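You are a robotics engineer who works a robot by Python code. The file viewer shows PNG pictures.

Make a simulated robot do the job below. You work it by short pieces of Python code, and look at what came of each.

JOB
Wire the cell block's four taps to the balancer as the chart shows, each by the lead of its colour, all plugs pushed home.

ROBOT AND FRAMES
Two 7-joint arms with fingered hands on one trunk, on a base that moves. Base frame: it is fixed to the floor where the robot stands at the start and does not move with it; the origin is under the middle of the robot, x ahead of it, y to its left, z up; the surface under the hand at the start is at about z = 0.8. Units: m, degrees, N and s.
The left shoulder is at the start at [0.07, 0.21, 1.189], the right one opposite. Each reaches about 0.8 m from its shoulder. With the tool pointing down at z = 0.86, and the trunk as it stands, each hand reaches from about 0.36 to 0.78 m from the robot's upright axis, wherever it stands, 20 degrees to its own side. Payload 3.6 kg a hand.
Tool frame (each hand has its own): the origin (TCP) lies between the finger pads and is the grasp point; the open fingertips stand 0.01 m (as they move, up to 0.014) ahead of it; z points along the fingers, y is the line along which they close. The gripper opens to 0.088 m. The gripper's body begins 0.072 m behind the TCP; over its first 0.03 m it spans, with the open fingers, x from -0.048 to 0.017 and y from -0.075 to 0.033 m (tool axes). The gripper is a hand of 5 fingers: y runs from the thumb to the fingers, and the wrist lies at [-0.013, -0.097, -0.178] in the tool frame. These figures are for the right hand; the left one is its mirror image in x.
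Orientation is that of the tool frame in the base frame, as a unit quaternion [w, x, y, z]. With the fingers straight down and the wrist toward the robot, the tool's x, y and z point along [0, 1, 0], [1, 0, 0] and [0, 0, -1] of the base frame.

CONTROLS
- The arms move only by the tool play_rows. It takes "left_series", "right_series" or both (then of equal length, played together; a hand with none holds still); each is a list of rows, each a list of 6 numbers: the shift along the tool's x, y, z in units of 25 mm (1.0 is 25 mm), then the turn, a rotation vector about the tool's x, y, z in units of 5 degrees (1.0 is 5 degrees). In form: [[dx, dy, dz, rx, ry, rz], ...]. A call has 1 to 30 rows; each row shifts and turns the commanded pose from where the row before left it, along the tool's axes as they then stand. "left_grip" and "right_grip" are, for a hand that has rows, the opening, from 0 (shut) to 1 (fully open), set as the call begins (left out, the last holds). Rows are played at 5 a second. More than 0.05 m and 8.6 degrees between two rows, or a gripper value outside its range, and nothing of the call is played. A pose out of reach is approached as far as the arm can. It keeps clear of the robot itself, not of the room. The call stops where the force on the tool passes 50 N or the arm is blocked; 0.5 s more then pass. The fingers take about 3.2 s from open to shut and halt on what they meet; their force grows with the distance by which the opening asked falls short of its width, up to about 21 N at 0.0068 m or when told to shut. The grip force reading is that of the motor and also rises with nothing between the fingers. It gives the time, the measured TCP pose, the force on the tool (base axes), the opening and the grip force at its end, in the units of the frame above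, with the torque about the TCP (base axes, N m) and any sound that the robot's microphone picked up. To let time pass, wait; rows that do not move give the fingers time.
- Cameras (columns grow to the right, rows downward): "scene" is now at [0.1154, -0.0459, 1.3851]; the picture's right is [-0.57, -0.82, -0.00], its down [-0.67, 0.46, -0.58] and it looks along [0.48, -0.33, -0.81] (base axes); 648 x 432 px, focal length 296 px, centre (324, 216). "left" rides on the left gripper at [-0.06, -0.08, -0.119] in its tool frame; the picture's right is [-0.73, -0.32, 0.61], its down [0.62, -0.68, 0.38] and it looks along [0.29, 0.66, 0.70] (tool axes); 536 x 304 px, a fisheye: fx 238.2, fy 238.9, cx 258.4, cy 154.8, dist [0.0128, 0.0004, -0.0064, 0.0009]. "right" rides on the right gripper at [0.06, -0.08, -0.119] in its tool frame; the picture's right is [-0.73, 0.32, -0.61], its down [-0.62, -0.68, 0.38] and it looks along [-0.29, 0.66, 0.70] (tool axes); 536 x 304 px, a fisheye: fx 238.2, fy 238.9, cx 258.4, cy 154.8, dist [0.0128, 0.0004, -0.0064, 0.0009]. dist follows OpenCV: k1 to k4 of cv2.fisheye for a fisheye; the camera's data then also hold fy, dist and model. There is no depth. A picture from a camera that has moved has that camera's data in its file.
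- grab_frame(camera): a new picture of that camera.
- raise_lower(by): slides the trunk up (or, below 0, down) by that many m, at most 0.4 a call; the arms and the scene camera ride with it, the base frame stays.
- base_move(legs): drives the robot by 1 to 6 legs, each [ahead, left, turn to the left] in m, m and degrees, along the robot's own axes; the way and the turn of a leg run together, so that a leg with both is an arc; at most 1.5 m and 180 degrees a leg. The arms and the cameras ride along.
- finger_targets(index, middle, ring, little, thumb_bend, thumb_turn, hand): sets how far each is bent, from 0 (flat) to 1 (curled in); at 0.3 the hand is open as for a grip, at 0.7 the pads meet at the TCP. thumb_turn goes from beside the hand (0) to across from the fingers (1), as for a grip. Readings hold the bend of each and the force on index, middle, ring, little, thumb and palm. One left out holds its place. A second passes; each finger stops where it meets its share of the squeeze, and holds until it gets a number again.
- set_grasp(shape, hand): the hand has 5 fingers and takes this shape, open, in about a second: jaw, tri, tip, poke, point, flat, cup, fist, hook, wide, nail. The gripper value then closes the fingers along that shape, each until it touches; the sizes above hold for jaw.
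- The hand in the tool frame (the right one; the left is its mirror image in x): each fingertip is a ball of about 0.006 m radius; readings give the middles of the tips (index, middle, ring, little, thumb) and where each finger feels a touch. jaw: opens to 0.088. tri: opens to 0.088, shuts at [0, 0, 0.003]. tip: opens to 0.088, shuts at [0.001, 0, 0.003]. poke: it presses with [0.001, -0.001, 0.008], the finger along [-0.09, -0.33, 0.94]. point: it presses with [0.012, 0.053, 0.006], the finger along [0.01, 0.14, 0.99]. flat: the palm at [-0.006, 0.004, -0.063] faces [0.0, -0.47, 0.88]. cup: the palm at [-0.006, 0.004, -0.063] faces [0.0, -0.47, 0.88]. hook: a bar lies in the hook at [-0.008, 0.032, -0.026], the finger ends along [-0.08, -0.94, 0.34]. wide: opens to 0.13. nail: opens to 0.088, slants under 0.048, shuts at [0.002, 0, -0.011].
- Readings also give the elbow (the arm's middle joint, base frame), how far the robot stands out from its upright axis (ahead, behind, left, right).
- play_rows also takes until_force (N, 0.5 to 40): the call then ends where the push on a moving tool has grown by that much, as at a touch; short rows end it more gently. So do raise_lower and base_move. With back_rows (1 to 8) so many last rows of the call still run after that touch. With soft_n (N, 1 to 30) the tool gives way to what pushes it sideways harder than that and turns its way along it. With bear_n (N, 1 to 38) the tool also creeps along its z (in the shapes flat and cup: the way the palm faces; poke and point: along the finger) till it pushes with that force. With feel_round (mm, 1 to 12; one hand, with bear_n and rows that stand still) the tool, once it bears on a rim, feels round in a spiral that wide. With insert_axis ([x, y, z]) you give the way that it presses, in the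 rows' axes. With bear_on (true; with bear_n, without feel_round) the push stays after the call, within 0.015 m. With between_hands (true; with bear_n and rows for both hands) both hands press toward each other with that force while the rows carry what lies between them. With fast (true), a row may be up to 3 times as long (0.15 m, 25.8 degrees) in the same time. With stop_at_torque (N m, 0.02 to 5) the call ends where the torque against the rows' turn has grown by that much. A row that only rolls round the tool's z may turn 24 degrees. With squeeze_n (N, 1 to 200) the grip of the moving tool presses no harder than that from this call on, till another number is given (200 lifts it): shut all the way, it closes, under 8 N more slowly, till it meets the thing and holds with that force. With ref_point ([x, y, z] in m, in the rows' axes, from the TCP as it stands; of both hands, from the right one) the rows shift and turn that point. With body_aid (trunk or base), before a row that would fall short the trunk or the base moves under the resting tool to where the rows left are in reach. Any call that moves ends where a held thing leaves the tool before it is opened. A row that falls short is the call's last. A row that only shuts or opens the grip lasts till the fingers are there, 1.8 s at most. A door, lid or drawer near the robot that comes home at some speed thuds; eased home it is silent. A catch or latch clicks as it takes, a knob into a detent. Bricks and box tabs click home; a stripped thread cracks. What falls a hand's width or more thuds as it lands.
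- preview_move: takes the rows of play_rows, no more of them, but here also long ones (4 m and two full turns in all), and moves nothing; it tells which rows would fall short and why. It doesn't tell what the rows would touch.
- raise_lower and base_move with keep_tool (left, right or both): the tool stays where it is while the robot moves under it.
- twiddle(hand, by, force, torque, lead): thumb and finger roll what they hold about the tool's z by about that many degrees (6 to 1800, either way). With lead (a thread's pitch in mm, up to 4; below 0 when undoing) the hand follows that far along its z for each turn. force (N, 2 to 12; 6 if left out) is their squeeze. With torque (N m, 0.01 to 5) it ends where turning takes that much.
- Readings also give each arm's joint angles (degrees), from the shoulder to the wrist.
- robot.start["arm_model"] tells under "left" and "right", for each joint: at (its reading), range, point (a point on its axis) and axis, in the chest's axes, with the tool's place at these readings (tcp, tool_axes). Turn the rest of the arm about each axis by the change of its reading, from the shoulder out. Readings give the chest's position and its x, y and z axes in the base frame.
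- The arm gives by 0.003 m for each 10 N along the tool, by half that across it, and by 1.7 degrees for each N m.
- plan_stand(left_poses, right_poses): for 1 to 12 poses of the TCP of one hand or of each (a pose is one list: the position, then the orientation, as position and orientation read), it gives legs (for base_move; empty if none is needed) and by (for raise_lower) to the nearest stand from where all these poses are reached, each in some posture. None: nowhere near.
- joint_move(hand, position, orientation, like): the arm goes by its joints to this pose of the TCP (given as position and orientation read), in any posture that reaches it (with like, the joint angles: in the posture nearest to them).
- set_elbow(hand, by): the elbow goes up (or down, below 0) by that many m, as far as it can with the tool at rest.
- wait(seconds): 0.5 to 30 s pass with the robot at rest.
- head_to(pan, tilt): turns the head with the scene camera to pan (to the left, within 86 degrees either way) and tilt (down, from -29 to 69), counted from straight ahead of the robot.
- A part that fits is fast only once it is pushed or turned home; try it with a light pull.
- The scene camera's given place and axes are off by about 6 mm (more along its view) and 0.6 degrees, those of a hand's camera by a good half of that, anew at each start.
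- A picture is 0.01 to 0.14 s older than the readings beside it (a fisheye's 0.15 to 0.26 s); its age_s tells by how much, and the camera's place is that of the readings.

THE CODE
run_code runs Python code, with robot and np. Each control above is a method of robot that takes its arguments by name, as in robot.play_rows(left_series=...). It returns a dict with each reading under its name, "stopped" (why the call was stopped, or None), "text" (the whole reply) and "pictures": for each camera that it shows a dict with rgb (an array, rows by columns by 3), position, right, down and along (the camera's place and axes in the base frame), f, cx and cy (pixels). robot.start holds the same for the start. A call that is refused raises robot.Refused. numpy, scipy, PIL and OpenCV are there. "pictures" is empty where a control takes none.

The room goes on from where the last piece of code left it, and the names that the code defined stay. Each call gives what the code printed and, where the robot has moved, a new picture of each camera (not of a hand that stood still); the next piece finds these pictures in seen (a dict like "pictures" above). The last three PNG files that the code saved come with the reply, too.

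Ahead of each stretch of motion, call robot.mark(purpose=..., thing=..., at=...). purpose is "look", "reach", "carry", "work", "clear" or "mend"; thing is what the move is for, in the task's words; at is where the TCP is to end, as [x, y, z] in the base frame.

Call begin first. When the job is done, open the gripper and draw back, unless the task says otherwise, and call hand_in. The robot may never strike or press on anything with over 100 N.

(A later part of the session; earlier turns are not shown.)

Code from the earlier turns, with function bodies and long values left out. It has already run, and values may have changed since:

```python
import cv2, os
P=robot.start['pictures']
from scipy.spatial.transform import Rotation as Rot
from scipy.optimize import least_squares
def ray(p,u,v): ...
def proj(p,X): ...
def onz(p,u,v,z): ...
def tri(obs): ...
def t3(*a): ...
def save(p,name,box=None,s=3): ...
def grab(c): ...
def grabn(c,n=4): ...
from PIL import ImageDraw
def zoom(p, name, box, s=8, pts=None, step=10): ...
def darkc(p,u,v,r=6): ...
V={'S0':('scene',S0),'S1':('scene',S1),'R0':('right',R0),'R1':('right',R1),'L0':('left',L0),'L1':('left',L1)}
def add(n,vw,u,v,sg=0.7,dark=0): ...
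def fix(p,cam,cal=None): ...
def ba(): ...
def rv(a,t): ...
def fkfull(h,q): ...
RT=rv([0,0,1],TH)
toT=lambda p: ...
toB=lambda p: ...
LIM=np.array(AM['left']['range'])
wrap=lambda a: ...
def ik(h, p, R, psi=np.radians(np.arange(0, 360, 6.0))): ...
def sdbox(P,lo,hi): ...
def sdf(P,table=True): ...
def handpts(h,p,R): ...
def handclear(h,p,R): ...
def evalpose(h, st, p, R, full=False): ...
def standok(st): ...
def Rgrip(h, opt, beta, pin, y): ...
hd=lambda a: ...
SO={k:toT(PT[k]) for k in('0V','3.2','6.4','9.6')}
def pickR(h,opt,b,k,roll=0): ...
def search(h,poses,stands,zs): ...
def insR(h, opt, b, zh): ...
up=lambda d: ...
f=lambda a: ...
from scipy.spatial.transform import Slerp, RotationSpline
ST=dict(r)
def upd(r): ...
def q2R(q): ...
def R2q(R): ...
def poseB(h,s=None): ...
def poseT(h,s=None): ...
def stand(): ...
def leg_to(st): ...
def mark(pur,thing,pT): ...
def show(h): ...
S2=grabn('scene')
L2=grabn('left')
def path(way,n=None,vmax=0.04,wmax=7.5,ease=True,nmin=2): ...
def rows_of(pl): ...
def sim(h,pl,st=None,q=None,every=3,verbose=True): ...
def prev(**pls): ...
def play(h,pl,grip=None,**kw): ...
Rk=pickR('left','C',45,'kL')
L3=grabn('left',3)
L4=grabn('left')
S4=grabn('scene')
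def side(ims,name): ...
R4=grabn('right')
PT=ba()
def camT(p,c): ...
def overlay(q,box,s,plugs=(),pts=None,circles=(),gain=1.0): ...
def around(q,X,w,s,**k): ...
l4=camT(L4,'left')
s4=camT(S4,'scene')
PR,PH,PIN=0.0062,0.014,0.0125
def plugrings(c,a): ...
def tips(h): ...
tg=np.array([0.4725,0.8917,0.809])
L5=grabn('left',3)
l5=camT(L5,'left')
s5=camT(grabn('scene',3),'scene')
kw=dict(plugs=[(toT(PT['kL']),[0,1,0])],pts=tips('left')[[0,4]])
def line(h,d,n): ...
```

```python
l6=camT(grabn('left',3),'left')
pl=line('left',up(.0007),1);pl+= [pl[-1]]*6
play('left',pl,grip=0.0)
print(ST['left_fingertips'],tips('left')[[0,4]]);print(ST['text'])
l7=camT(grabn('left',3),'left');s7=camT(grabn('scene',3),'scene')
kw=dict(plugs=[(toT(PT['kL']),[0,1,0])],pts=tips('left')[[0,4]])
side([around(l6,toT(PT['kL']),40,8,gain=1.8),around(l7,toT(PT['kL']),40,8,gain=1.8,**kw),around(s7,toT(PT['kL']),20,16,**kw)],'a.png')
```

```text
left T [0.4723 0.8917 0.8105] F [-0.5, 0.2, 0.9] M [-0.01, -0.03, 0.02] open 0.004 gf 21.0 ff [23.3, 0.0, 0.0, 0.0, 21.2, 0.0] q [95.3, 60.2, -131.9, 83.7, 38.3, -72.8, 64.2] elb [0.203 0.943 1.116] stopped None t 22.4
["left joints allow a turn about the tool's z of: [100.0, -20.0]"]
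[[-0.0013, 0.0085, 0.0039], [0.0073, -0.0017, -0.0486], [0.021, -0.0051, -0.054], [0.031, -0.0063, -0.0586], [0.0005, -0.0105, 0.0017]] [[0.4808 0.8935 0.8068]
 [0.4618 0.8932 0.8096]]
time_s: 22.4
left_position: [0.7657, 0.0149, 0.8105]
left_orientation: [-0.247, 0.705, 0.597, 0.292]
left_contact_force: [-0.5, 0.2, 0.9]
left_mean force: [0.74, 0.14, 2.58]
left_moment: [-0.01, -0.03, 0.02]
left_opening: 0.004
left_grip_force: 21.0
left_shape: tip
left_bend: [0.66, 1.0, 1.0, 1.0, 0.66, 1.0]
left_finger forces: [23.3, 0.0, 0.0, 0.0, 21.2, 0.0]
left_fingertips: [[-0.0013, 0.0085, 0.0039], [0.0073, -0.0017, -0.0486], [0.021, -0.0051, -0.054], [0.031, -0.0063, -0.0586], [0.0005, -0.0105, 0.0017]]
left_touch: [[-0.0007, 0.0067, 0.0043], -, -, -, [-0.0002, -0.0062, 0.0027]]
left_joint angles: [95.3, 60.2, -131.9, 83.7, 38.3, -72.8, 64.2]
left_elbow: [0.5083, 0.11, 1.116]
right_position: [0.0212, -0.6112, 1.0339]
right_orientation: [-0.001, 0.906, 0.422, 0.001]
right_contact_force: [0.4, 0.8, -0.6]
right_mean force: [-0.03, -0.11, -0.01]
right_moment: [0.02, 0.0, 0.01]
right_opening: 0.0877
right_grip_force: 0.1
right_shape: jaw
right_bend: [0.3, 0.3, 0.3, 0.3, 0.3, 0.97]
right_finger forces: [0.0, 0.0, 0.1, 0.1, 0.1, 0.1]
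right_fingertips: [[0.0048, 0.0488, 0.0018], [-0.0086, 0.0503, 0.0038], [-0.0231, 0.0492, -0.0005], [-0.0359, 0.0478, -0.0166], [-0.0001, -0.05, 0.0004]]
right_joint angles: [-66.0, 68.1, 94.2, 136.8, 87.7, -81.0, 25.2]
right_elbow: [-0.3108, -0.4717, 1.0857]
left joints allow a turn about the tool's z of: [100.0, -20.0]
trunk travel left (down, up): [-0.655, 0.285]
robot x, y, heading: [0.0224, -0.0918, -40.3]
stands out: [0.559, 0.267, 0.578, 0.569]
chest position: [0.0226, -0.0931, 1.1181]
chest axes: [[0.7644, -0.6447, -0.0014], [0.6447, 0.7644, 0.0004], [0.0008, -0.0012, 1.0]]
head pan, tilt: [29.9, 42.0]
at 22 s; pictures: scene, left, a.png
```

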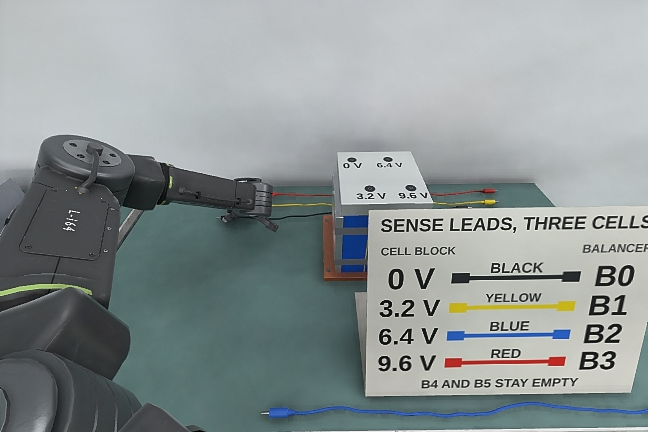

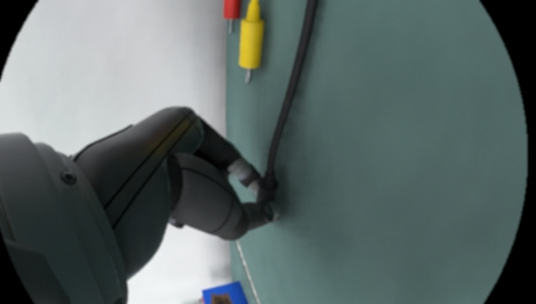

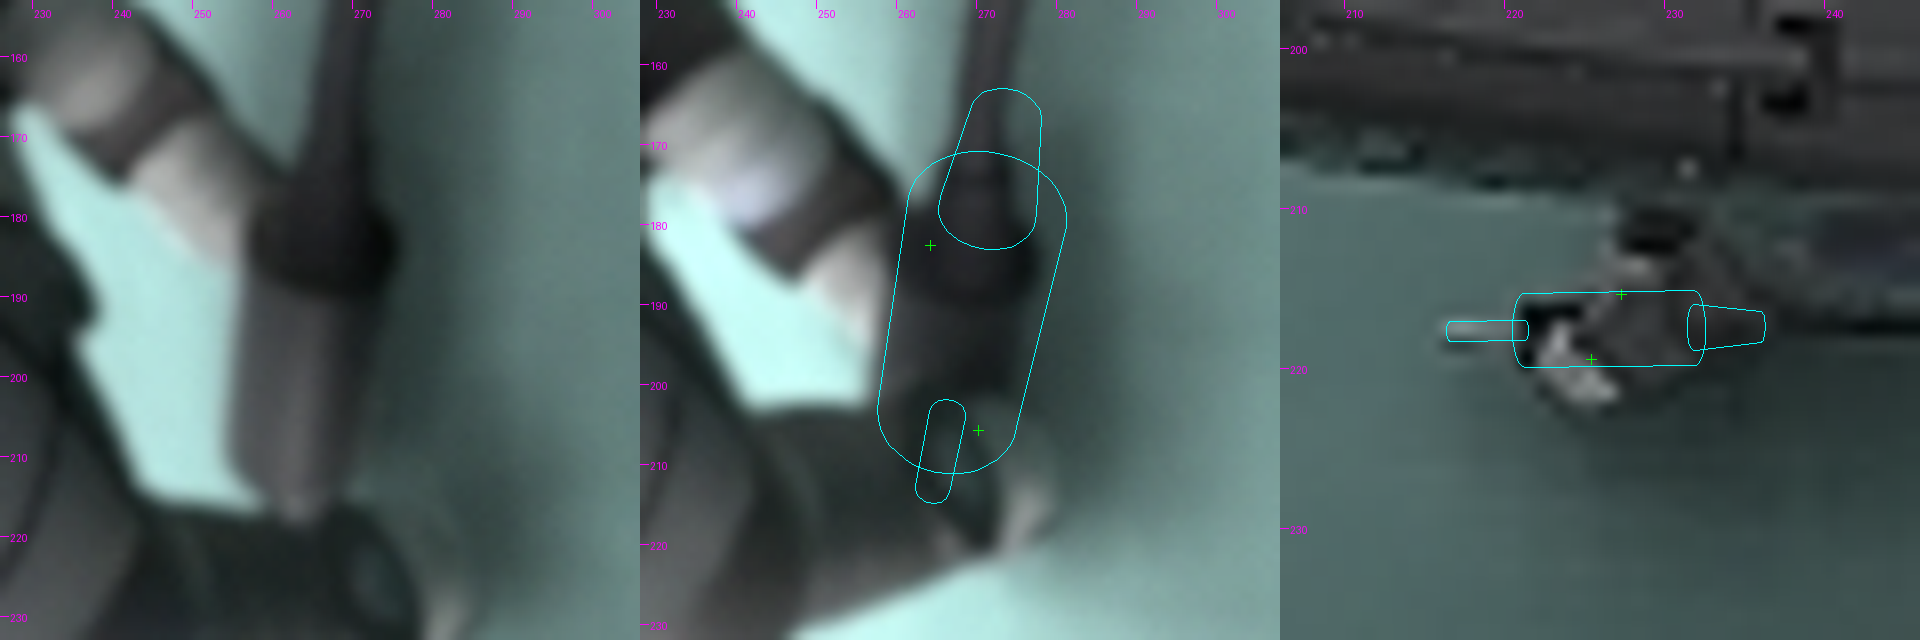

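```python
for k in SO: SO[k]=toT(PT[k])
rng=np.random.default_rng(0)
def toolcam(h):
    p=P[h];pb,Rb=poseB(h,robot.start);q=dict(p);q['position']=Rb.T@(p['position']-pb)
    for k in('right','down','along'):q[k]=Rb.T@p[k]
    return q
TC={h:toolcam(h) for h in('left','right')}
print({k:TC['right'][k] for k in('position','right','along')})
def freeview(h,uv):
    u,v=uv.T
    if h=='left':u=2*258.4-u
    return (((u>50)&(u<205)&(v>30)&(v<270))|((u>50)&(u<250)&(v>30)&(v<200))|((u>50)&(u<450)&(v>20)&(v<90)))&(np.hypot(u-258,v-155)<235)
def viewsearch(h,st,targets,lo,hi,scoref,N=30000,qref=None):
    out=[]
    Rs=Rot.random(N,random_state=1).as_matrix()
    for R in Rs:
        c=rng.uniform(lo,hi);p=c-R@TC[h]['position']
        if not freeview(h,proj(TC[h],(targets-p)@R)).all():continue
        o=evalpose(h,st,p,R,True)
        if o is None:continue
        tp=p+np.array([[0,.05,0],[0,-.05,0]])@R.T
        hc=min(handclear(h,p,R),sdf(tp).min()-.01)
        s=np.minimum(o[5],.04)-(0 if qref is None else 0.00005*np.linalg.norm(o[0]-qref,axis=1));j=s.argmax()
        if o[5][j]<.02 or hc<.03:continue
        out.append((scoref(c,p,R)+s[j],c,p,R,o[0][j],o[5][j],hc))
    return sorted(out,key=lambda x:-x[0])
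tgs=np.array([SO[k]+up(d) for k in('0V','6.4','3.2','9.6') for d in(0,.04)]);cen=tgs.mean(0)
def sc(c,p,R):
    d=cen-c;n=np.linalg.norm(d);return 0.1*abs(d[1])/n-0.3*n-0.5*max(0,p[1]-.38)
o=viewsearch('right',stand(),tgs,[.2,.25,1.06],[.36,.42,1.2],sc,60000,qref=np.array(ST['right_joint angles']))
for x in o[:8]:print(round(x[0],3),x[1].round(3),x[2].round(3),x[3][:,2].round(2),x[3][:,1].round(2),x[4].round(0),round(x[5],3),round(x[6],3))
VO=o
Ri=insR('left','C',45,-55)
mid=lambda Ra,Rb,t:Slerp([0,1],Rot.from_matrix([Ra,Rb]))(t).as_matrix()
p0=tg
plL=path([(p0,Rk),(p0+[0,-.01,.05],Rk),(np.array([.475,.76,1.0]),mid(Rk,Ri,.55)),(np.array([.465,.63,1.07]),mid(Rk,Ri,.95)),(SO['0V']+up(.047),Ri)])
print(len(plL));sim('left',plL);prev(left=plL)
```

```text
{'position': array([ 0.0586, -0.0806, -0.1187]), 'right': array([-0.7264,  0.323 , -0.6066]), 'along': array([-0.2885,  0.6578,  0.6957])}
0.029 [0.267 0.303 1.076] [0.397 0.387 1.087] [ 0.75  0.33 -0.57] [0.03 0.85 0.53] [ 94.   1. -95.  22.  -4.  61.  57.] 0.036 0.033
0.024 [0.231 0.332 1.131] [0.379 0.378 1.122] [ 0.71  0.17 -0.69] [0.34 0.76 0.55] [ 72.  -2. -20.  56.  73. -65. -70.] 0.048 0.047
0.022 [0.263 0.288 1.092] [0.371 0.399 1.09 ] [ 0.8   0.28 -0.53] [-0.24  0.96  0.15] [  88.    5.  -65.   37.  131.  -67. -128.] 0.042 0.037
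0.022 [0.276 0.326 1.163] [0.384 0.368 1.06 ] [ 0.15  0.69 -0.71] [0.97 0.04 0.25] [ 90.   1. -72.  23. 127. -57. -16.] 0.037 0.068
0.02 [0.234 0.329 1.119] [0.375 0.393 1.132] [ 0.8   0.21 -0.56] [0.15 0.84 0.52] [ 70.  -5. -14.  57.  76. -68. -86.] 0.04 0.036
0.02 [0.239 0.323 1.149] [0.37  0.356 1.073] [ 0.31  0.33 -0.89] [0.74 0.51 0.44] [ 83.   3. -42.  37.  91. -66. -44.] 0.046 0.07
0.018 [0.243 0.298 1.145] [0.372 0.382 1.163] [ 0.75  0.37 -0.54] [0.01 0.82 0.57] [ 85.   2. -35.  37. 112. -67. -99.] 0.041 0.064
0.018 [0.213 0.357 1.136] [0.351 0.354 1.065] [ 0.4   0.15 -0.9 ] [0.81 0.39 0.43] [ 69.   5. -30.  67.  59. -67. -22.] 0.041 0.051
18
0 [0.472 0.892 0.809] [  93.   60. -129.   83.   38.  -74.   63.] elb [0.2  0.96 1.12] arm 0.130 self 0.155 hand 0.023 jm 7 dq 3
3 [0.473 0.878 0.869] [ 109.   60. -138.   89.   45.  -76.   62.] elb [0.2  0.96 1.16] arm 0.149 self 0.156 hand 0.085 jm 5 dq 7
6 [0.474 0.829 0.942] [ 119.   66. -131.   95.   52.  -76.   70.] elb [0.17 0.99 1.18] arm 0.178 self 0.161 hand 0.085 jm 5 dq 6
9 [0.475 0.764 0.997] [ 130.   63. -135.   97.   61.  -70.   89.] elb [0.17 0.99 1.21] arm 0.199 self 0.158 hand 0.106 jm 11 dq 7
12 [0.472 0.686 1.054] [ 134.   59. -133.  100.   63.  -65.  113.] elb [0.17 0.98 1.23] arm 0.205 self 0.153 hand 0.102 jm 14 dq 9
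15 [0.448 0.601 1.064] [ 125.   54. -124.  106.   53.  -66.  141.] elb [0.19 0.95 1.22] arm 0.153 self 0.146 hand 0.054 jm 15 dq 7
17 [0.424 0.576 1.052] [ 122.   52. -121.  110.   49.  -70.  149.] elb [0.2  0.93 1.22] arm 0.123 self 0.143 hand 0.034 jm 11 dq 3
every row is in reach
at 22 s; pictures: scene
```

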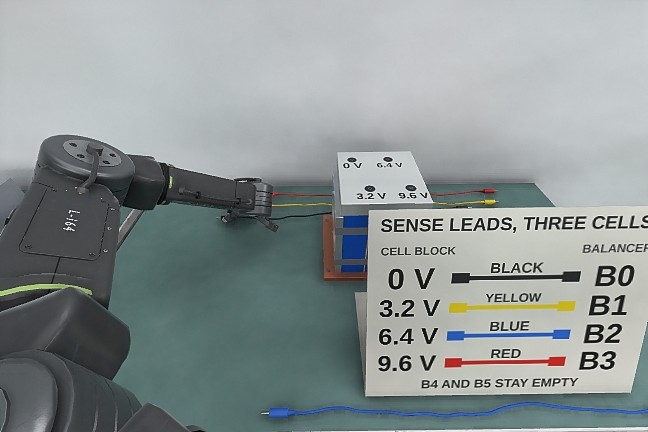

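```python
Rv=VO[5][3];pv=np.array([.355,.335,1.08])
pr,Rr=poseT('right')
wR=[(pr,Rr),(np.array([.05,.22,1.14]),mid(Rr,Rv,.4)),(np.array([.24,.29,1.145]),mid(Rr,Rv,.8)),(pv,Rv)]
wL=[(p0,Rk),(p0+[0,-.01,.05],Rk),(np.array([.475,.76,1.0]),mid(Rk,Ri,.55)),(np.array([.465,.63,1.07]),mid(Rk,Ri,.95)),(SO['0V']+up(.047),Ri)]
plR=path(wR,n=20);plL=path(wL,n=20)
sim('right',plR,every=2);prev(left=plL,right=plR)
print([round(float(evalpose('right',stand(),p,R,True)[2].min()),3) for p,R in plR[1:]])
print([round(float(sdf(p+np.array([[0,.05,0],[0,-.05,0]])@R.T).min()),3) for p,R in plR])
print(proj(TC['right'],(tgs-pv)@Rv))
```

```text
0 [-0.159  0.151  1.034] [ 38. 136. -41. 136. 109. -34.  17.] elb [-0.52  0.32  1.3 ] arm 0.465 self 0.130 hand 0.288 jm 8 dq 135
2 [-0.138  0.158  1.051] [ 35. 135. -35. 134. 114. -35.  15.] elb [-0.51  0.32  1.3 ] arm 0.459 self 0.131 hand 0.279 jm 10 dq 4
4 [-0.087  0.174  1.087] [ 27. 133. -21. 130. 123. -36.  11.] elb [-0.49  0.29  1.31] arm 0.441 self 0.136 hand 0.255 jm 14 dq 8
6 [-0.028  0.193  1.12 ] [ 15. 130.  -4. 123. 129. -37.   8.] elb [-0.45  0.26  1.32] arm 0.413 self 0.140 hand 0.218 jm 17 dq 9
8 [0.032 0.214 1.138] [ -1. 129.  13. 116. 132. -36.   5.] elb [-0.4   0.23  1.32] arm 0.375 self 0.141 hand 0.172 jm 18 dq 8
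10 [0.095 0.236 1.142] [-18. 131.  29. 109. 137. -34.  -2.] elb [-0.35  0.21  1.32] arm 0.326 self 0.137 hand 0.123 jm 16 dq 9
12 [0.162 0.26  1.144] [-34. 136.  42.  98. 146. -32. -16.] elb [-0.28  0.2   1.31] arm 0.273 self 0.126 hand 0.093 jm 11 dq 8
14 [0.226 0.285 1.145] [-51. 142.  58.  84. 148. -36. -26.] elb [-0.21  0.19  1.27] arm 0.220 self 0.116 hand 0.099 jm 5 dq 11
16 [0.286 0.308 1.132] [ 82.  21. -43.  68.  88. -71. -17.] elb [-0.09  0.21  1.08] arm 0.137 self 0.099 hand 0.091 jm 10 dq 141
18 [0.335 0.327 1.097] [ 83.  13. -46.  51.  94. -67. -33.] elb [-0.06  0.24  1.09] arm 0.086 self 0.086 hand 0.091 jm 14 dq 8
20 [0.355 0.335 1.08 ] [ 84.   8. -47.  41.  98. -66. -43.] elb [-0.04  0.26  1.09] arm 0.065 self 0.079 hand 0.072 jm 15 dq 4
right hand would fall short: row 16, 17, 18, 19, 20 (row 16: joint 1, 2 at its end (1 is at the shoulder); short by 0.015 m and 2.0 degrees; another posture of the arm reaches the last pose; with body_aid the robot looks for a place from which the rows are in reach)
left fingertips at the last pose, as now bent (base frame): [[0.675, -0.287, 1.051], [0.646, -0.253, 1.083], [0.638, -0.242, 1.076], [0.632, -0.233, 1.073], [0.657, -0.294, 1.052]]
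right fingertips at the last pose, as now bent (base frame): [[0.595, -0.49, 1.102], [0.603, -0.501, 1.1], [0.608, -0.514, 1.101], [0.607, -0.531, 1.114], [0.517, -0.532, 1.058]]
[0.301, 0.332, 0.336, 0.369, 0.386, 0.375, 0.366, 0.348, 0.324, 0.294, 0.268, 0.237, 0.209, 0.18, 0.158, 0.128, 0.093, 0.071, 0.057, 0.051]
[0.258, 0.254, 0.247, 0.235, 0.22, 0.203, 0.185, 0.165, 0.142, 0.121, 0.103, 0.092, 0.092, 0.081, 0.064, 0.061, 0.063, 0.075, 0.091, 0.105, 0.112]
[[147.9899  91.2268]
 [160.9368  68.8921]
 [168.1451 123.6691]
 [183.5511  99.3928]
 [ 88.8715  89.4862]
 [101.1809  59.8958]
 [102.7094 132.2596]
 [116.8687  98.9112]]
at 22 s; pictures: scene
```

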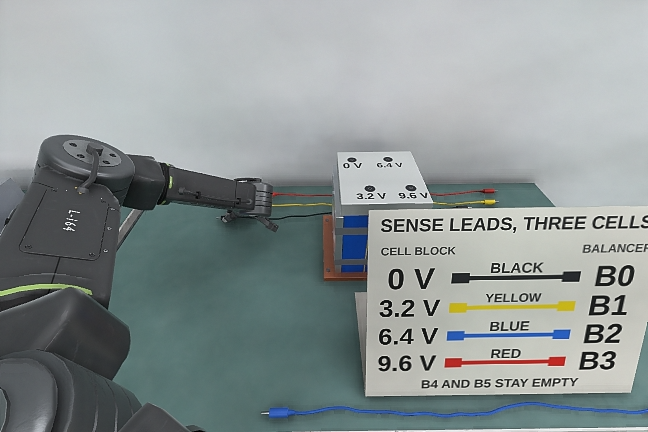

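```python
def fkT(h,q,st=None):
    st=st or stand();Rb=rv([0,0,1],np.radians(st[2]));o=np.array([st[0],st[1],st[3]])
    pts,_,t,R=fkfull(h,q);U,_,Vt=np.linalg.svd(R);return o+Rb@t,Rb@U@Vt,o+Rb@pts[3]
Q,E,cl,scc,jm,s=evalpose('right',stand(),pv,Rv,True)
for i in np.where((Q[:,5]<0)&(Q[:,1]<90))[0][::4]:print(Q[i].round(0),cl[i].round(3))
q0=np.array(ST['right_joint angles'])
i=np.argmin(np.abs(Q[:,2]+10)+1000*(Q[:,5]>0));q1=Q[i]
for t in np.linspace(0,1,11):
    p,R,e=fkT('right',q0+(q1-q0)*t);print(round(t,1),p.round(3),R[:,2].round(2),R[:,1].round(2),e.round(2),round(handclear('right',p,R),3))
```

```text
[110. -22. 130.  41. -63. -79. -85.] 0.09
[ 112.    7. -137.   41. -160.  -50.  -72.] 0.093
[ 97.  13. -89.  41. 141. -53. -51.] 0.081
[ 89.  11. -65.  41. 115. -60. -45.] 0.074
[ 83.   6. -41.  41.  92. -68. -43.] 0.062
[ 79.  -1. -18.  41.  70. -76. -44.] 0.054
0.0 [-0.16   0.155  1.035] [ 0. -0. -1.] [ 0.86 -0.51  0.  ] [-0.51  0.24  1.09] 0.29
0.1 [-0.19   0.096  1.033] [ 0.14  0.03 -0.99] [ 0.78 -0.62  0.09] [-0.52  0.25  1.04] 0.309
0.2 [-0.21   0.052  1.006] [ 0.28  0.09 -0.96] [ 0.71 -0.69  0.15] [-0.5   0.27  0.99] 0.303
0.3 [-0.204  0.023  0.958] [ 0.41  0.17 -0.9 ] [ 0.67 -0.72  0.17] [-0.47  0.27  0.94] 0.266
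0.4 [-0.159  0.012  0.907] [ 0.51  0.27 -0.82] [ 0.68 -0.71  0.19] [-0.41  0.27  0.9 ] 0.197
0.5 [-0.075  0.02   0.871] [ 0.56  0.38 -0.73] [ 0.73 -0.64  0.23] [-0.34  0.27  0.87] 0.103
0.6 [0.034 0.051 0.865] [ 0.56  0.49 -0.67] [ 0.81 -0.51  0.3 ] [-0.26  0.26  0.87] 0.055
0.7 [0.147 0.104 0.893] [ 0.5   0.57 -0.65] [ 0.87 -0.31  0.39] [-0.18  0.26  0.9 ] 0.049
0.8 [0.245 0.176 0.948] [ 0.41  0.58 -0.7 ] [ 0.88 -0.06  0.47] [-0.11  0.27  0.95] 0.01
0.9 [0.314 0.258 1.015] [ 0.34  0.51 -0.79] [0.83 0.23 0.5 ] [-0.06  0.28  1.01] -0.015
1.0 [0.355 0.335 1.081] [ 0.31  0.32 -0.89] [0.74 0.51 0.44] [-0.02  0.31  1.08] 0.073
at 22 s; pictures: none, as the robot has not moved
```

```python
def jointpath(h,q0,q1,n=12,st=None,clear=0.07):
    q0=np.array(q0,float);q1=np.array(q1,float);st=st or stand()
    def Qs(x): return np.vstack([q0,x.reshape(-1,7),q1])
    def f(x):
        Q=Qs(x);F=[fkT(h,q,st) for q in Q];p=np.array([a[0] for a in F]);R=Rot.from_matrix([a[1] for a in F])
        hc=np.array([min(handclear(h,a[0],a[1]),sdf(a[0])-.03) for a in F[1:-1]])
        return np.r_[np.diff(p,axis=0).ravel()/.04,np.degrees((R[:-1].inv()*R[1:]).as_rotvec()).ravel()/10,np.diff(Q,axis=0).ravel()/20,np.maximum(0,clear-hc)*100]
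    x0=np.clip(np.linspace(q0,q1,n+1)[1:-1],LIM[:,0]+4.1,LIM[:,1]-4.1)
    s=least_squares(f,x0.ravel(),bounds=(np.tile(LIM[:,0]+4,n-1),np.tile(LIM[:,1]-4,n-1)),max_nfev=25)
    return Qs(s.x)
i=np.argmin(np.abs(Q[:,2]+35)+1000*(Q[:,5]>0));q1=Q[i]
JP=jointpath('right',q0,q1)
for q in JP:
    p,R,e=fkT('right',q);print(q.round(0),p.round(3),R[:,2].round(2),e.round(2),round(handclear('right',p,R),3))
wR=[(pr,Rr)]+[fkT('right',q)[:2] for q in JP[1:-1]]+[(pv,Rv)]
plR=path(wR,n=20);prev(left=plL,right=plR);print(np.abs(rows_of(plR)).max(0))
```

```text
[-66.  68.  94. 137.  88. -81.  25.] [-0.16   0.155  1.035] [ 0. -0. -1.] [-0.51  0.24  1.09] 0.29
[-47.  69.  77. 133.  86. -77.  20.] [-0.126  0.145  1.044] [ 0.14 -0.01 -0.99] [-0.49  0.22  1.06] 0.27
[-28.  69.  59. 129.  86. -74.  15.] [-0.092  0.137  1.054] [ 0.26 -0.   -0.97] [-0.46  0.21  1.03] 0.25
[ -8.  66.  41. 125.  85. -72.   9.] [-0.056  0.131  1.066] [ 0.37  0.01 -0.93] [-0.43  0.2   1.01] 0.227
[ 11.  61.  26. 120.  84. -71.   3.] [-0.015  0.127  1.08 ] [ 0.46  0.04 -0.88] [-0.39  0.19  0.99] 0.199
[ 28.  54.  13. 113.  82. -72.  -3.] [0.034 0.127 1.098] [ 0.53  0.08 -0.84] [-0.33  0.18  0.98] 0.167
[ 42.  47.   2. 104.  81. -73.  -9.] [0.088 0.132 1.121] [ 0.58  0.13 -0.81] [-0.27  0.17  0.98] 0.132
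[ 55.  40.  -6.  93.  81. -73. -15.] [0.142 0.142 1.146] [ 0.59  0.18 -0.79] [-0.21  0.17  1.01] 0.113
[ 65.  33. -14.  81.  81. -73. -21.] [0.201 0.165 1.164] [ 0.58  0.23 -0.78] [-0.16  0.18  1.03] 0.111
[ 71.  25. -20.  70.  82. -72. -27.] [0.255 0.198 1.148] [ 0.52  0.27 -0.81] [-0.12  0.2   1.05] 0.086
[ 74.  19. -26.  61.  83. -71. -33.] [0.296 0.239 1.126] [ 0.46  0.3  -0.84] [-0.09  0.23  1.06] 0.079
[ 78.  12. -30.  51.  85. -71. -38.] [0.328 0.285 1.103] [ 0.38  0.32 -0.87] [-0.06  0.25  1.08] 0.086
[ 81.   5. -35.  41.  86. -70. -43.] [0.355 0.335 1.081] [ 0.31  0.32 -0.89] [-0.03  0.29  1.1 ] 0.073
right hand would fall short: row 15, 16, 17, 18, 19, 20 (row 15: joint 1, 5 at its end (1 is at the shoulder); short by 0.011 m and 1.0 degrees; another posture of the arm reaches the last pose; with body_aid the robot looks for a place from which the rows are in reach)
left fingertips at the last pose, as now bent (base frame): [[0.675, -0.287, 1.051], [0.646, -0.253, 1.083], [0.638, -0.242, 1.076], [0.632, -0.233, 1.073], [0.657, -0.294, 1.052]]
right fingertips at the last pose, as now bent (base frame): [[0.595, -0.49, 1.101], [0.602, -0.501, 1.1], [0.608, -0.514, 1.101], [0.606, -0.531, 1.114], [0.516, -0.532, 1.058]]
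[0.6408 1.5566 1.3076 1.0811 0.5234 0.9492]
at 22 s; pictures: scene
```

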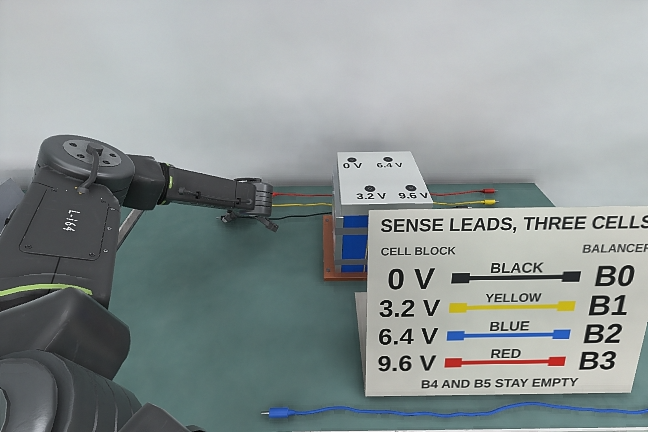

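```python
qm=JP[6];pm,Rm,_=fkT('right',qm)
print([(fkT('right',q0+(qm-q0)*t)[0].round(2).tolist(),round(float(handclear('right',*fkT('right',q0+(qm-q0)*t)[:2])),2)) for t in np.linspace(0,1,7)])
mark('look','0 V socket of the cell block',pv)
upd(robot.set_grasp(shape='tip',hand='right'))
upd(robot.joint_move(hand='right',position=toB(pm).tolist(),orientation=R2q(RT@Rm),like=qm.tolist()));show('right')
wR=[poseT('right')]+[fkT('right',q)[:2] for q in JP[7:-1]]+[(pv,Rv)]
plR=path(wR,n=18);plL=path(wL,n=18);ok=prev(left=plL,right=plR);sim('right',plR)
```

```text
[([-0.16, 0.16, 1.04], 0.29), ([-0.15, 0.13, 1.04], 0.29), ([-0.13, 0.11, 1.03], 0.28), ([-0.09, 0.1, 1.03], 0.26), ([-0.04, 0.09, 1.05], 0.22), ([0.02, 0.11, 1.08], 0.17), ([0.09, 0.13, 1.12], 0.13)]
right T [0.0883 0.1314 1.1198] F [-0.7, -0.3, 0.4] M [0.0, 0.0, 0.0] open 0.0833 gf 0.0 ff [0.0, 0.1, 0.0, 0.0, 0.0, 0.0] q [49.0, 69.1, -22.2, 104.5, 98.4, -49.0, -8.3] elb [-0.343  0.148  1.061] stopped None t 26.9
every row is in reach
0 [0.088 0.131 1.12 ] [ 49.  68. -22. 104.  98. -50.  -8.] elb [-0.36  0.15  1.05] arm 0.308 self 0.161 hand 0.131 jm 31 dq 1
3 [0.121 0.137 1.139] [ 58.  60. -26.  97.  97. -54. -12.] elb [-0.31  0.14  1.04] arm 0.284 self 0.151 hand 0.119 jm 27 dq 6
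6 [0.189 0.158 1.165] [ 71.  47. -33.  83.  96. -59. -19.] elb [-0.23  0.15  1.06] arm 0.231 self 0.134 hand 0.117 jm 22 dq 5
9 [0.253 0.195 1.151] [ 77.  35. -40.  70.  98. -60. -27.] elb [-0.16  0.16  1.07] arm 0.169 self 0.119 hand 0.089 jm 21 dq 4
12 [0.302 0.245 1.124] [ 80.  25. -44.  59.  98. -62. -34.] elb [-0.11  0.19  1.08] arm 0.116 self 0.104 hand 0.081 jm 19 dq 4
15 [0.34  0.304 1.095] [ 83.  13. -46.  48.  98. -65. -40.] elb [-0.06  0.23  1.09] arm 0.082 self 0.087 hand 0.081 jm 16 dq 4
18 [0.355 0.335 1.08 ] [ 84.   8. -47.  41.  97. -66. -43.] elb [-0.04  0.26  1.09] arm 0.065 self 0.079 hand 0.072 jm 15 dq 1
at 27 s; pictures: scene, right
```

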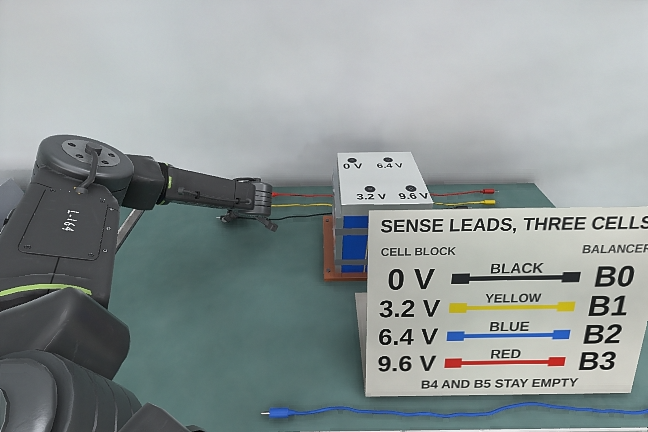

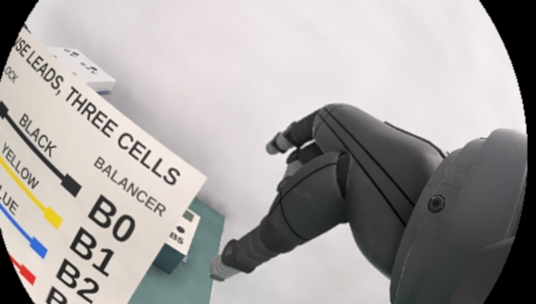

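```python
CMD={}
def play2(grips={},kw={},**pls):
    a={h+'_series':rows_of(pl) for h,pl in pls.items()}
    for h,g in grips.items():
        if g is not None:a[h+'_grip']=g
    r=upd(robot.play_rows(**a,**kw))
    for h,pl in pls.items():
        show(h)
        CMD[h]=pl[-1] if (r['stopped'] is None and 'bear_n' not in kw and 'soft_n' not in kw) else (poseT(h)[0],pl[-1][1])
    ex=[l for l in r['text'].split('\n') if not l.startswith(('left_','right_','left joints','right joints','time_s','trunk','robot x','stands','chest','head'))]
    if ex:print(ex)
    return r
def play(h,pl,grip=None,**kw): return play2({h:grip},kw,**{h:pl})
def line(h,d,n):
    p,R=CMD[h];return [(p+np.array(d)*i/n,R) for i in range(n+1)]
mark('carry','black lead to 0 V',SO['0V']+up(.047))
play2({'right':0.35},left=plL,right=plR)
def snap(n=3):
    global CS,CL,CR,RAW
    RAW={c:grabn(c,n) for c in('scene','left','right')}
    CS,CL,CR=[camT(RAW[c],c) for c in('scene','left','right')]
snap()
INH={'left':(np.array([-.0004,.0002,.0035]),np.array([.7071,0,.7071]))}
def held(h):
    p,R=CMD[h];return p+R@INH[h][0],R@INH[h][1]
print(held('left'),ST['left_fingertips'],ST.get('left_touch'))
kw=dict(plugs=[held('left')],circles=[(SO[k],.01) for k in('0V','6.4','3.2','9.6')])
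side([around(CS,SO['0V']+up(.03),32,12,**kw),around(CR,SO['0V']+up(.03),48,8,**kw)],'a.png')
```

```text
left T [0.4251 0.5785 1.0508] F [0.4, -0.4, -0.8] M [-0.03, -0.01, -0.04] open 0.0049 gf 9.4 ff [10.1, 0.0, 0.0, 0.0, 10.0, 0.0] q [108.6, 56.3, -103.4, 111.1, 45.2, -77.6, 142.1] elb [0.204 0.92  1.174] stopped None t 32.3
right T [0.355  0.3338 1.0823] F [0.4, 0.2, 0.5] M [0.0, 0.01, 0.01] open 0.0309 gf 0.0 ff [0.1, 0.0, 0.0, 0.0, 0.1, 0.0] q [82.2, 7.5, -42.0, 44.0, 92.1, -67.6, -40.6] elb [-0.035  0.272  1.102] stopped None t 32.3
(array([0.4256, 0.5734, 1.0499]), array([ 0., -0., -1.])) [[-0.0014, 0.0097, 0.0046], [0.0073, -0.0017, -0.0486], [0.0215, -0.0044, -0.0547], [0.0308, -0.0044, -0.0596], [-0.0009, -0.0105, 0.003]] [[-0.0013, 0.005, 0.0037], None, None, None, [-0.0007, -0.0065, 0.0031]]
at 33 s; pictures: scene, right, left, a.png
```

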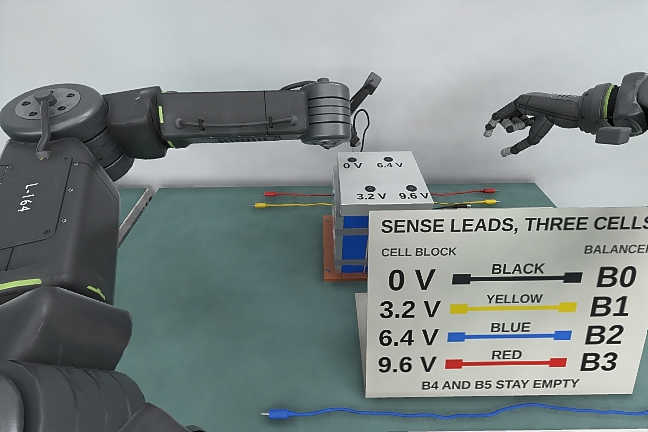

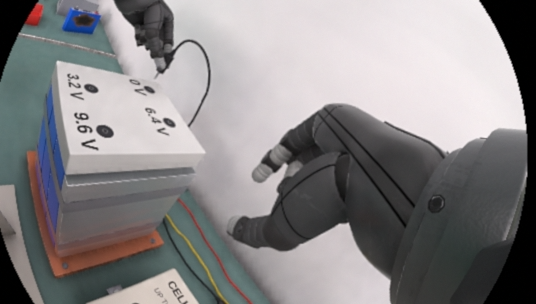

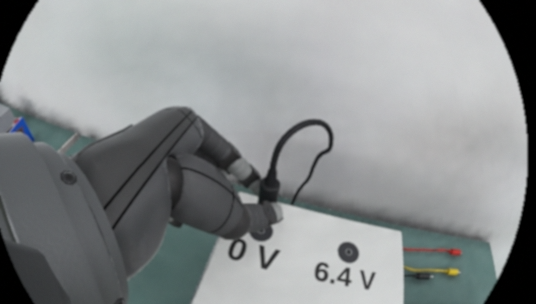

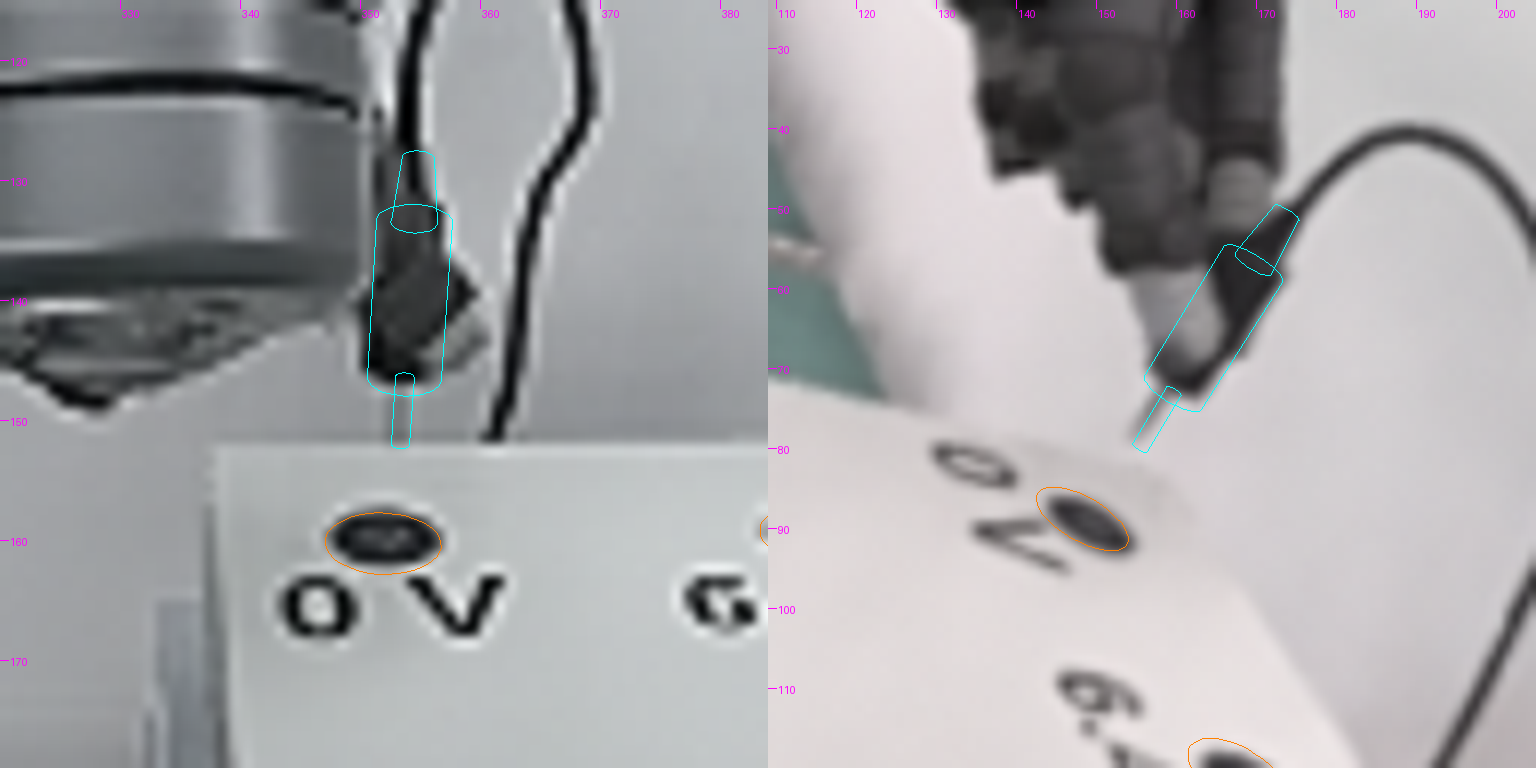

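```python
snap(8)
def stretch(q,box,s,lo=None,hi=None,**k):
    qq=dict(q);c=q['rgb'][box[1]:box[3],box[0]:box[2]].astype(float)
    lo=c.min() if lo is None else lo;hi=c.max() if hi is None else hi
    qq['rgb']=np.clip((q['rgb'].astype(float)-lo)*255/(hi-lo),0,255).astype(np.uint8);return overlay(qq,box,s,**k)
side([stretch(CS,(340,125,365,167),20,110,230),stretch(CR,(138,45,180,97),16,60,240),stretch(CL,(240,175,290,245),12,0,150)],'a.png')
side([stretch(CL,(330,235,366,270),20,0,150),stretch(CL,(395,235,475,290),12)],'b.png')
print(CS['rgb'][144:164,347:359].mean(2).round().astype(int))
```

```text
[[153 147 173  40  15  31  28  49  94 143 115  84]
 [152 147 169  34   9  28  29  18  68 103  85  97]
 [150 151 160 125  72  17  16  18  55 118 148 153]
 [152 150 153 159 172 151 134 176 154 158 150 147]
 [150 150 150 150 155 134 125 151 147 147 145 145]
 [150 149 149 150 154 128 126 151 145 146 145 146]
 [148 150 148 149 153 128 127 149 144 145 144 145]
 [143 143 144 141 145 121 117 140 137 136 137 136]
 [183 185 185 186 189 180 182 193 191 191 191 191]
 [177 177 179 181 181 183 182 182 181 180 181 181]
 [178 178 178 179 181 181 182 182 181 183 183 183]
 [178 179 180 181 183 184 183 181 180 179 180 180]
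 [177 181 188 194 199 199 197 190 185 183 182 183]
 [185 202 164 138 116 111 147 196 205 187 182 183]
 [187  85  28  31  36  40  31  31  94 196 188 181]
 [107  24  41  75  68  60  92  43  27  99 197 187]
 [135  28  35  46  57  81  53  41  28  88 200 187]
 [186 149  54  30  30  31  33  34 114 193 192 186]
 [192 192 201 178 164 157 181 217 223 197 183 185]
 [ 51 144 189 179 182 185 173  28  46 200 193 195]]
at 33 s; pictures: a.png, b.png
```

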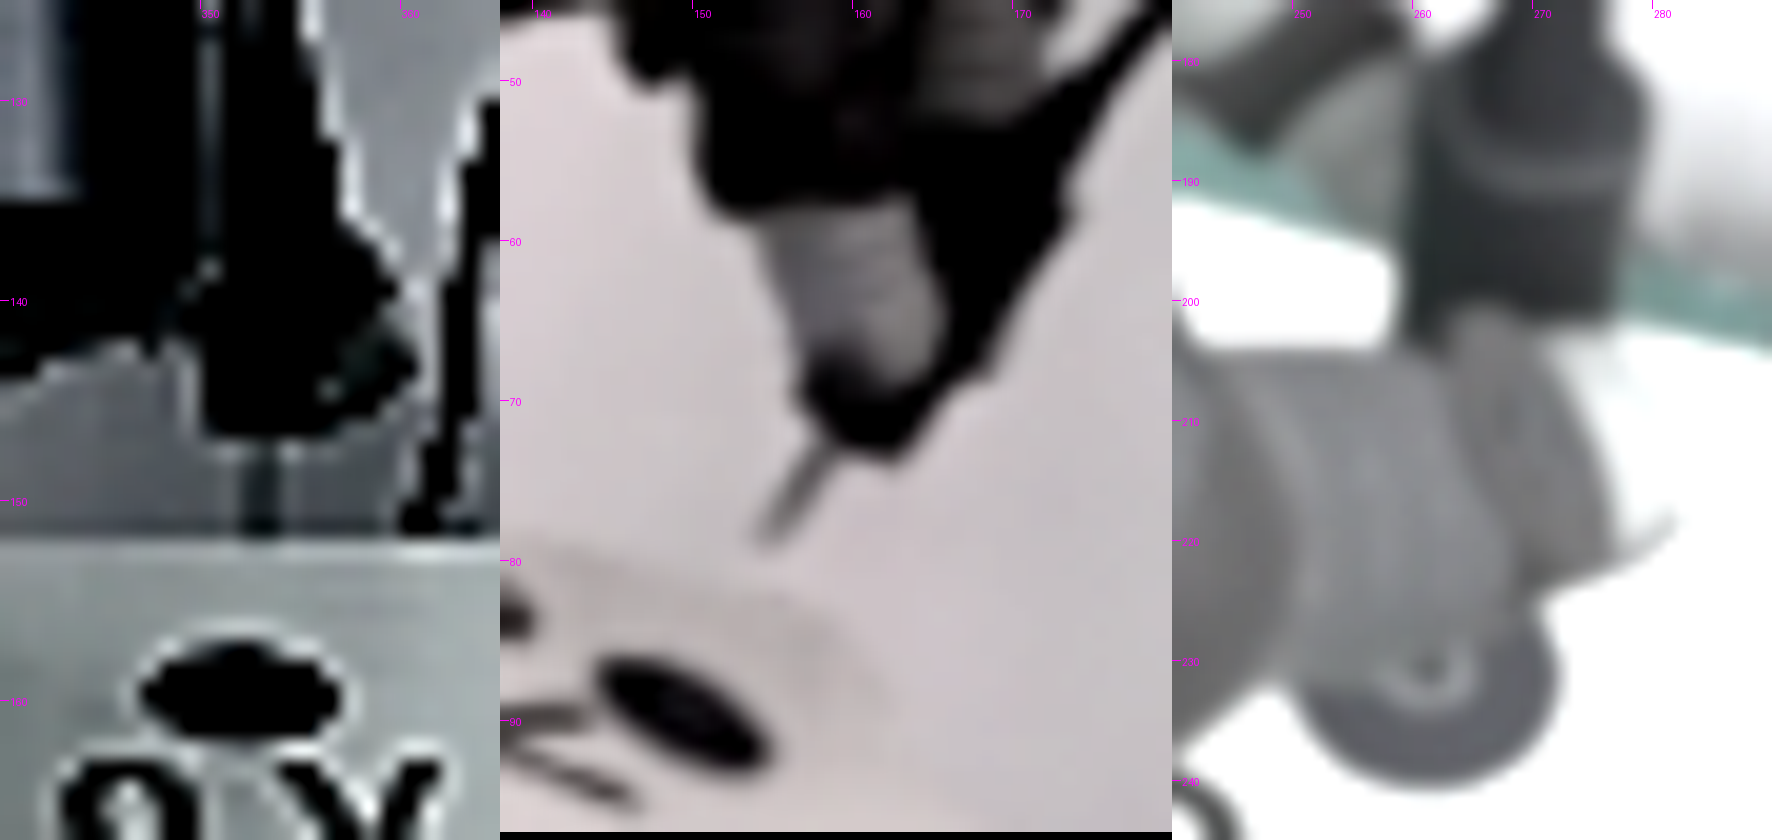

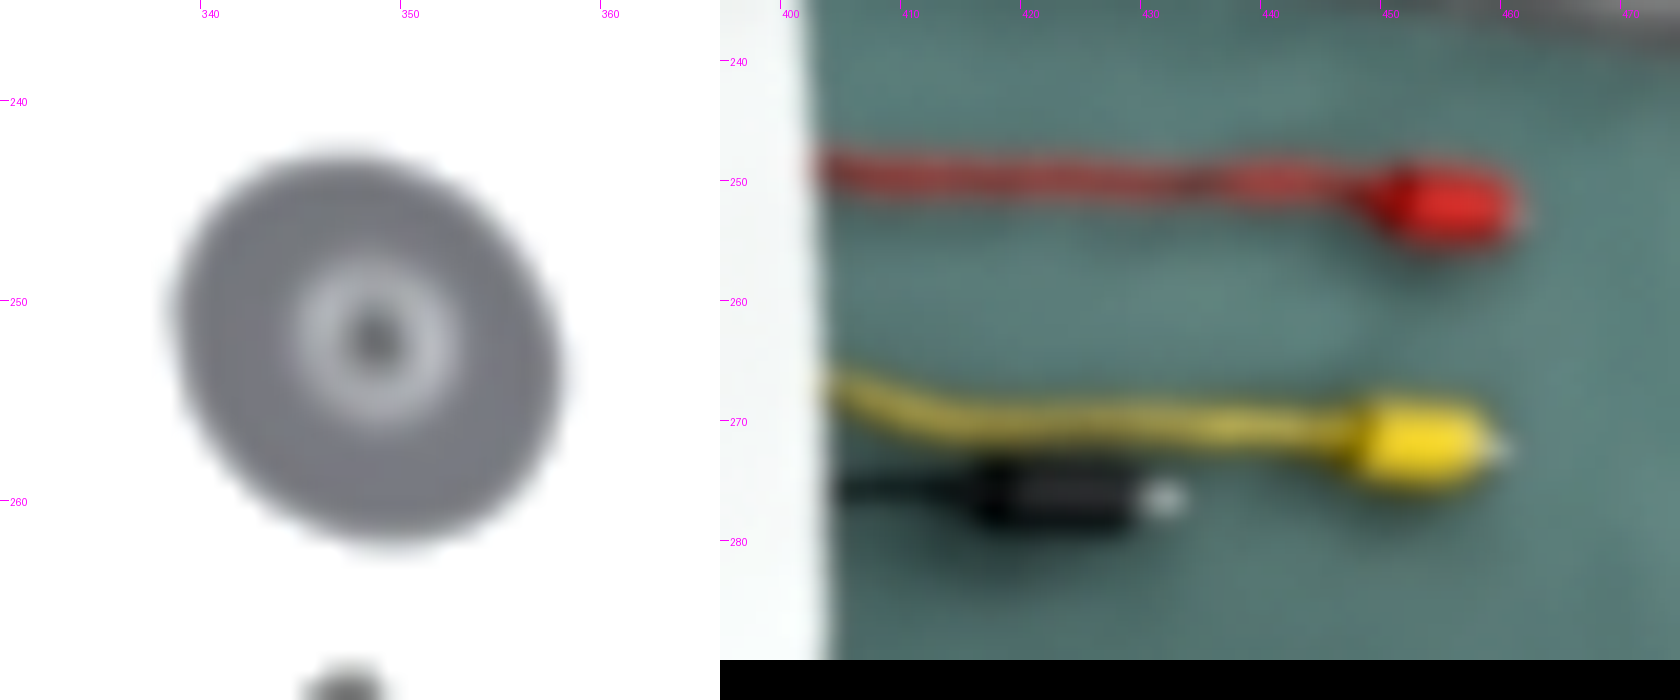

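```python
tip=tri([(CS,352.9,152.2),(CR,154.5,79.0)]);base=tri([(CS,353.1,146.3),(CR,159.0,72.0)]);so=tri([(CS,352.05,159.65),(CR,149.45,89.4)])
print(tip,base,so,'\n offset',tip[0]-so[0])
print('left cam socket',onz(CL,261.3,230.8,1.006),onz(CL,348.8,252,1.006),SO['0V'],SO['6.4'])
print('kR',onz(CL,423.5,276,.807),'yR',onz(CL,453.5,271.5,.807),'rR',onz(CL,456,252,.807))
print('rear',tri([(CR,170.0,56.2),(CL,270.2,183.5)]))
for q in(CS,CR): print(q['position'])
```

```text
(array([0.4239, 0.5745, 1.0239]), [0.0, 0.0]) (array([0.4246, 0.5748, 1.0366]), [0.0002, 0.0002]) (array([0.426 , 0.5751, 1.005 ]), [0.0002, 0.0002]) 
 offset [-0.0021 -0.0005  0.0189]
left cam socket [0.4207 0.5754 1.006 ] [0.421  0.5014 1.006 ] [0.4239 0.5755 1.0051] [0.4232 0.5004 1.0059]
kR [0.5025 0.2616 0.807 ] yR [0.519  0.1738 0.807 ] rR [0.5674 0.1562 0.807 ]
rear (array([0.4251, 0.5753, 1.0638]), [0.0016, 0.0016])
[-0.108   0.636   1.3308]
[0.2218 0.3007 1.1565]
at 33 s; pictures: none, as the robot has not moved
```

```python
p,R=CMD['left']
play('left',path([(p,R),(p+[.0018,.0005,-.015],R)],n=3),grip=0.0)
snap(6)
side([stretch(CS,(340,130,365,172),20,60,230),stretch(CR,(135,50,177,102),16,30,240),stretch(CL,(240,175,290,245),12,0,150)],'a.png')
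print(CS['rgb'][150:164,347:359].mean(2).round().astype(int));print(ST['left_fingertips'],ST.get('left_touch'))
```

```text
left T [0.4255 0.5765 1.0372] F [-0.4, -0.2, 0.4] M [0.0, 0.02, 0.03] open 0.0059 gf 9.4 ff [9.9, 0.0, 0.1, 0.0, 10.0, 0.1] q [106.8, 56.5, -103.8, 111.4, 43.2, -76.8, 143.4] elb [0.203 0.919 1.168] stopped None t 34.0
[[143 167  17  20  61  49  42  44  99 123  93 126]
 [209 183  18  23  28  61  44  90 121 103  56 125]
 [167 140  19  15  23  17  44  87  93  51 159 194]
 [156 165 179  96  26  51  97 148 171 156 188 183]
 [154 154 162 143  63 186 193 186 184 184 178 182]
 [154 155 163 100  66 163 167 175 174 175 175 180]
 [152 155 168 131  86 192 171 184 178 178 178 184]
 [155 173 136 133  70 103 127 179 197 181 181 185]
 [156  68  22  64  46  36  27  28  89 187 185 183]
 [ 87  21  34  59  59  52  82  40  26  95 189 184]
 [109  22  32  40  50  72  49  40  26  84 190 184]
 [159 122  44  24  25  28  30  31 107 184 187 181]
 [172 171 176 157 144 138 166 202 210 188 177 181]
 [ 45 127 169 163 167 167 157  25  44 190 187 190]]
[[-0.0014, 0.0097, 0.0046], [0.0073, -0.0017, -0.0486], [0.0215, -0.0044, -0.0547], [0.0308, -0.0044, -0.0596], [0.0001, -0.0113, 0.0023]] [[-0.0004, 0.0051, 0.0034], None, None, None, [0.0015, -0.0069, 0.0021]]
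at 34 s; pictures: scene, left, a.png
```

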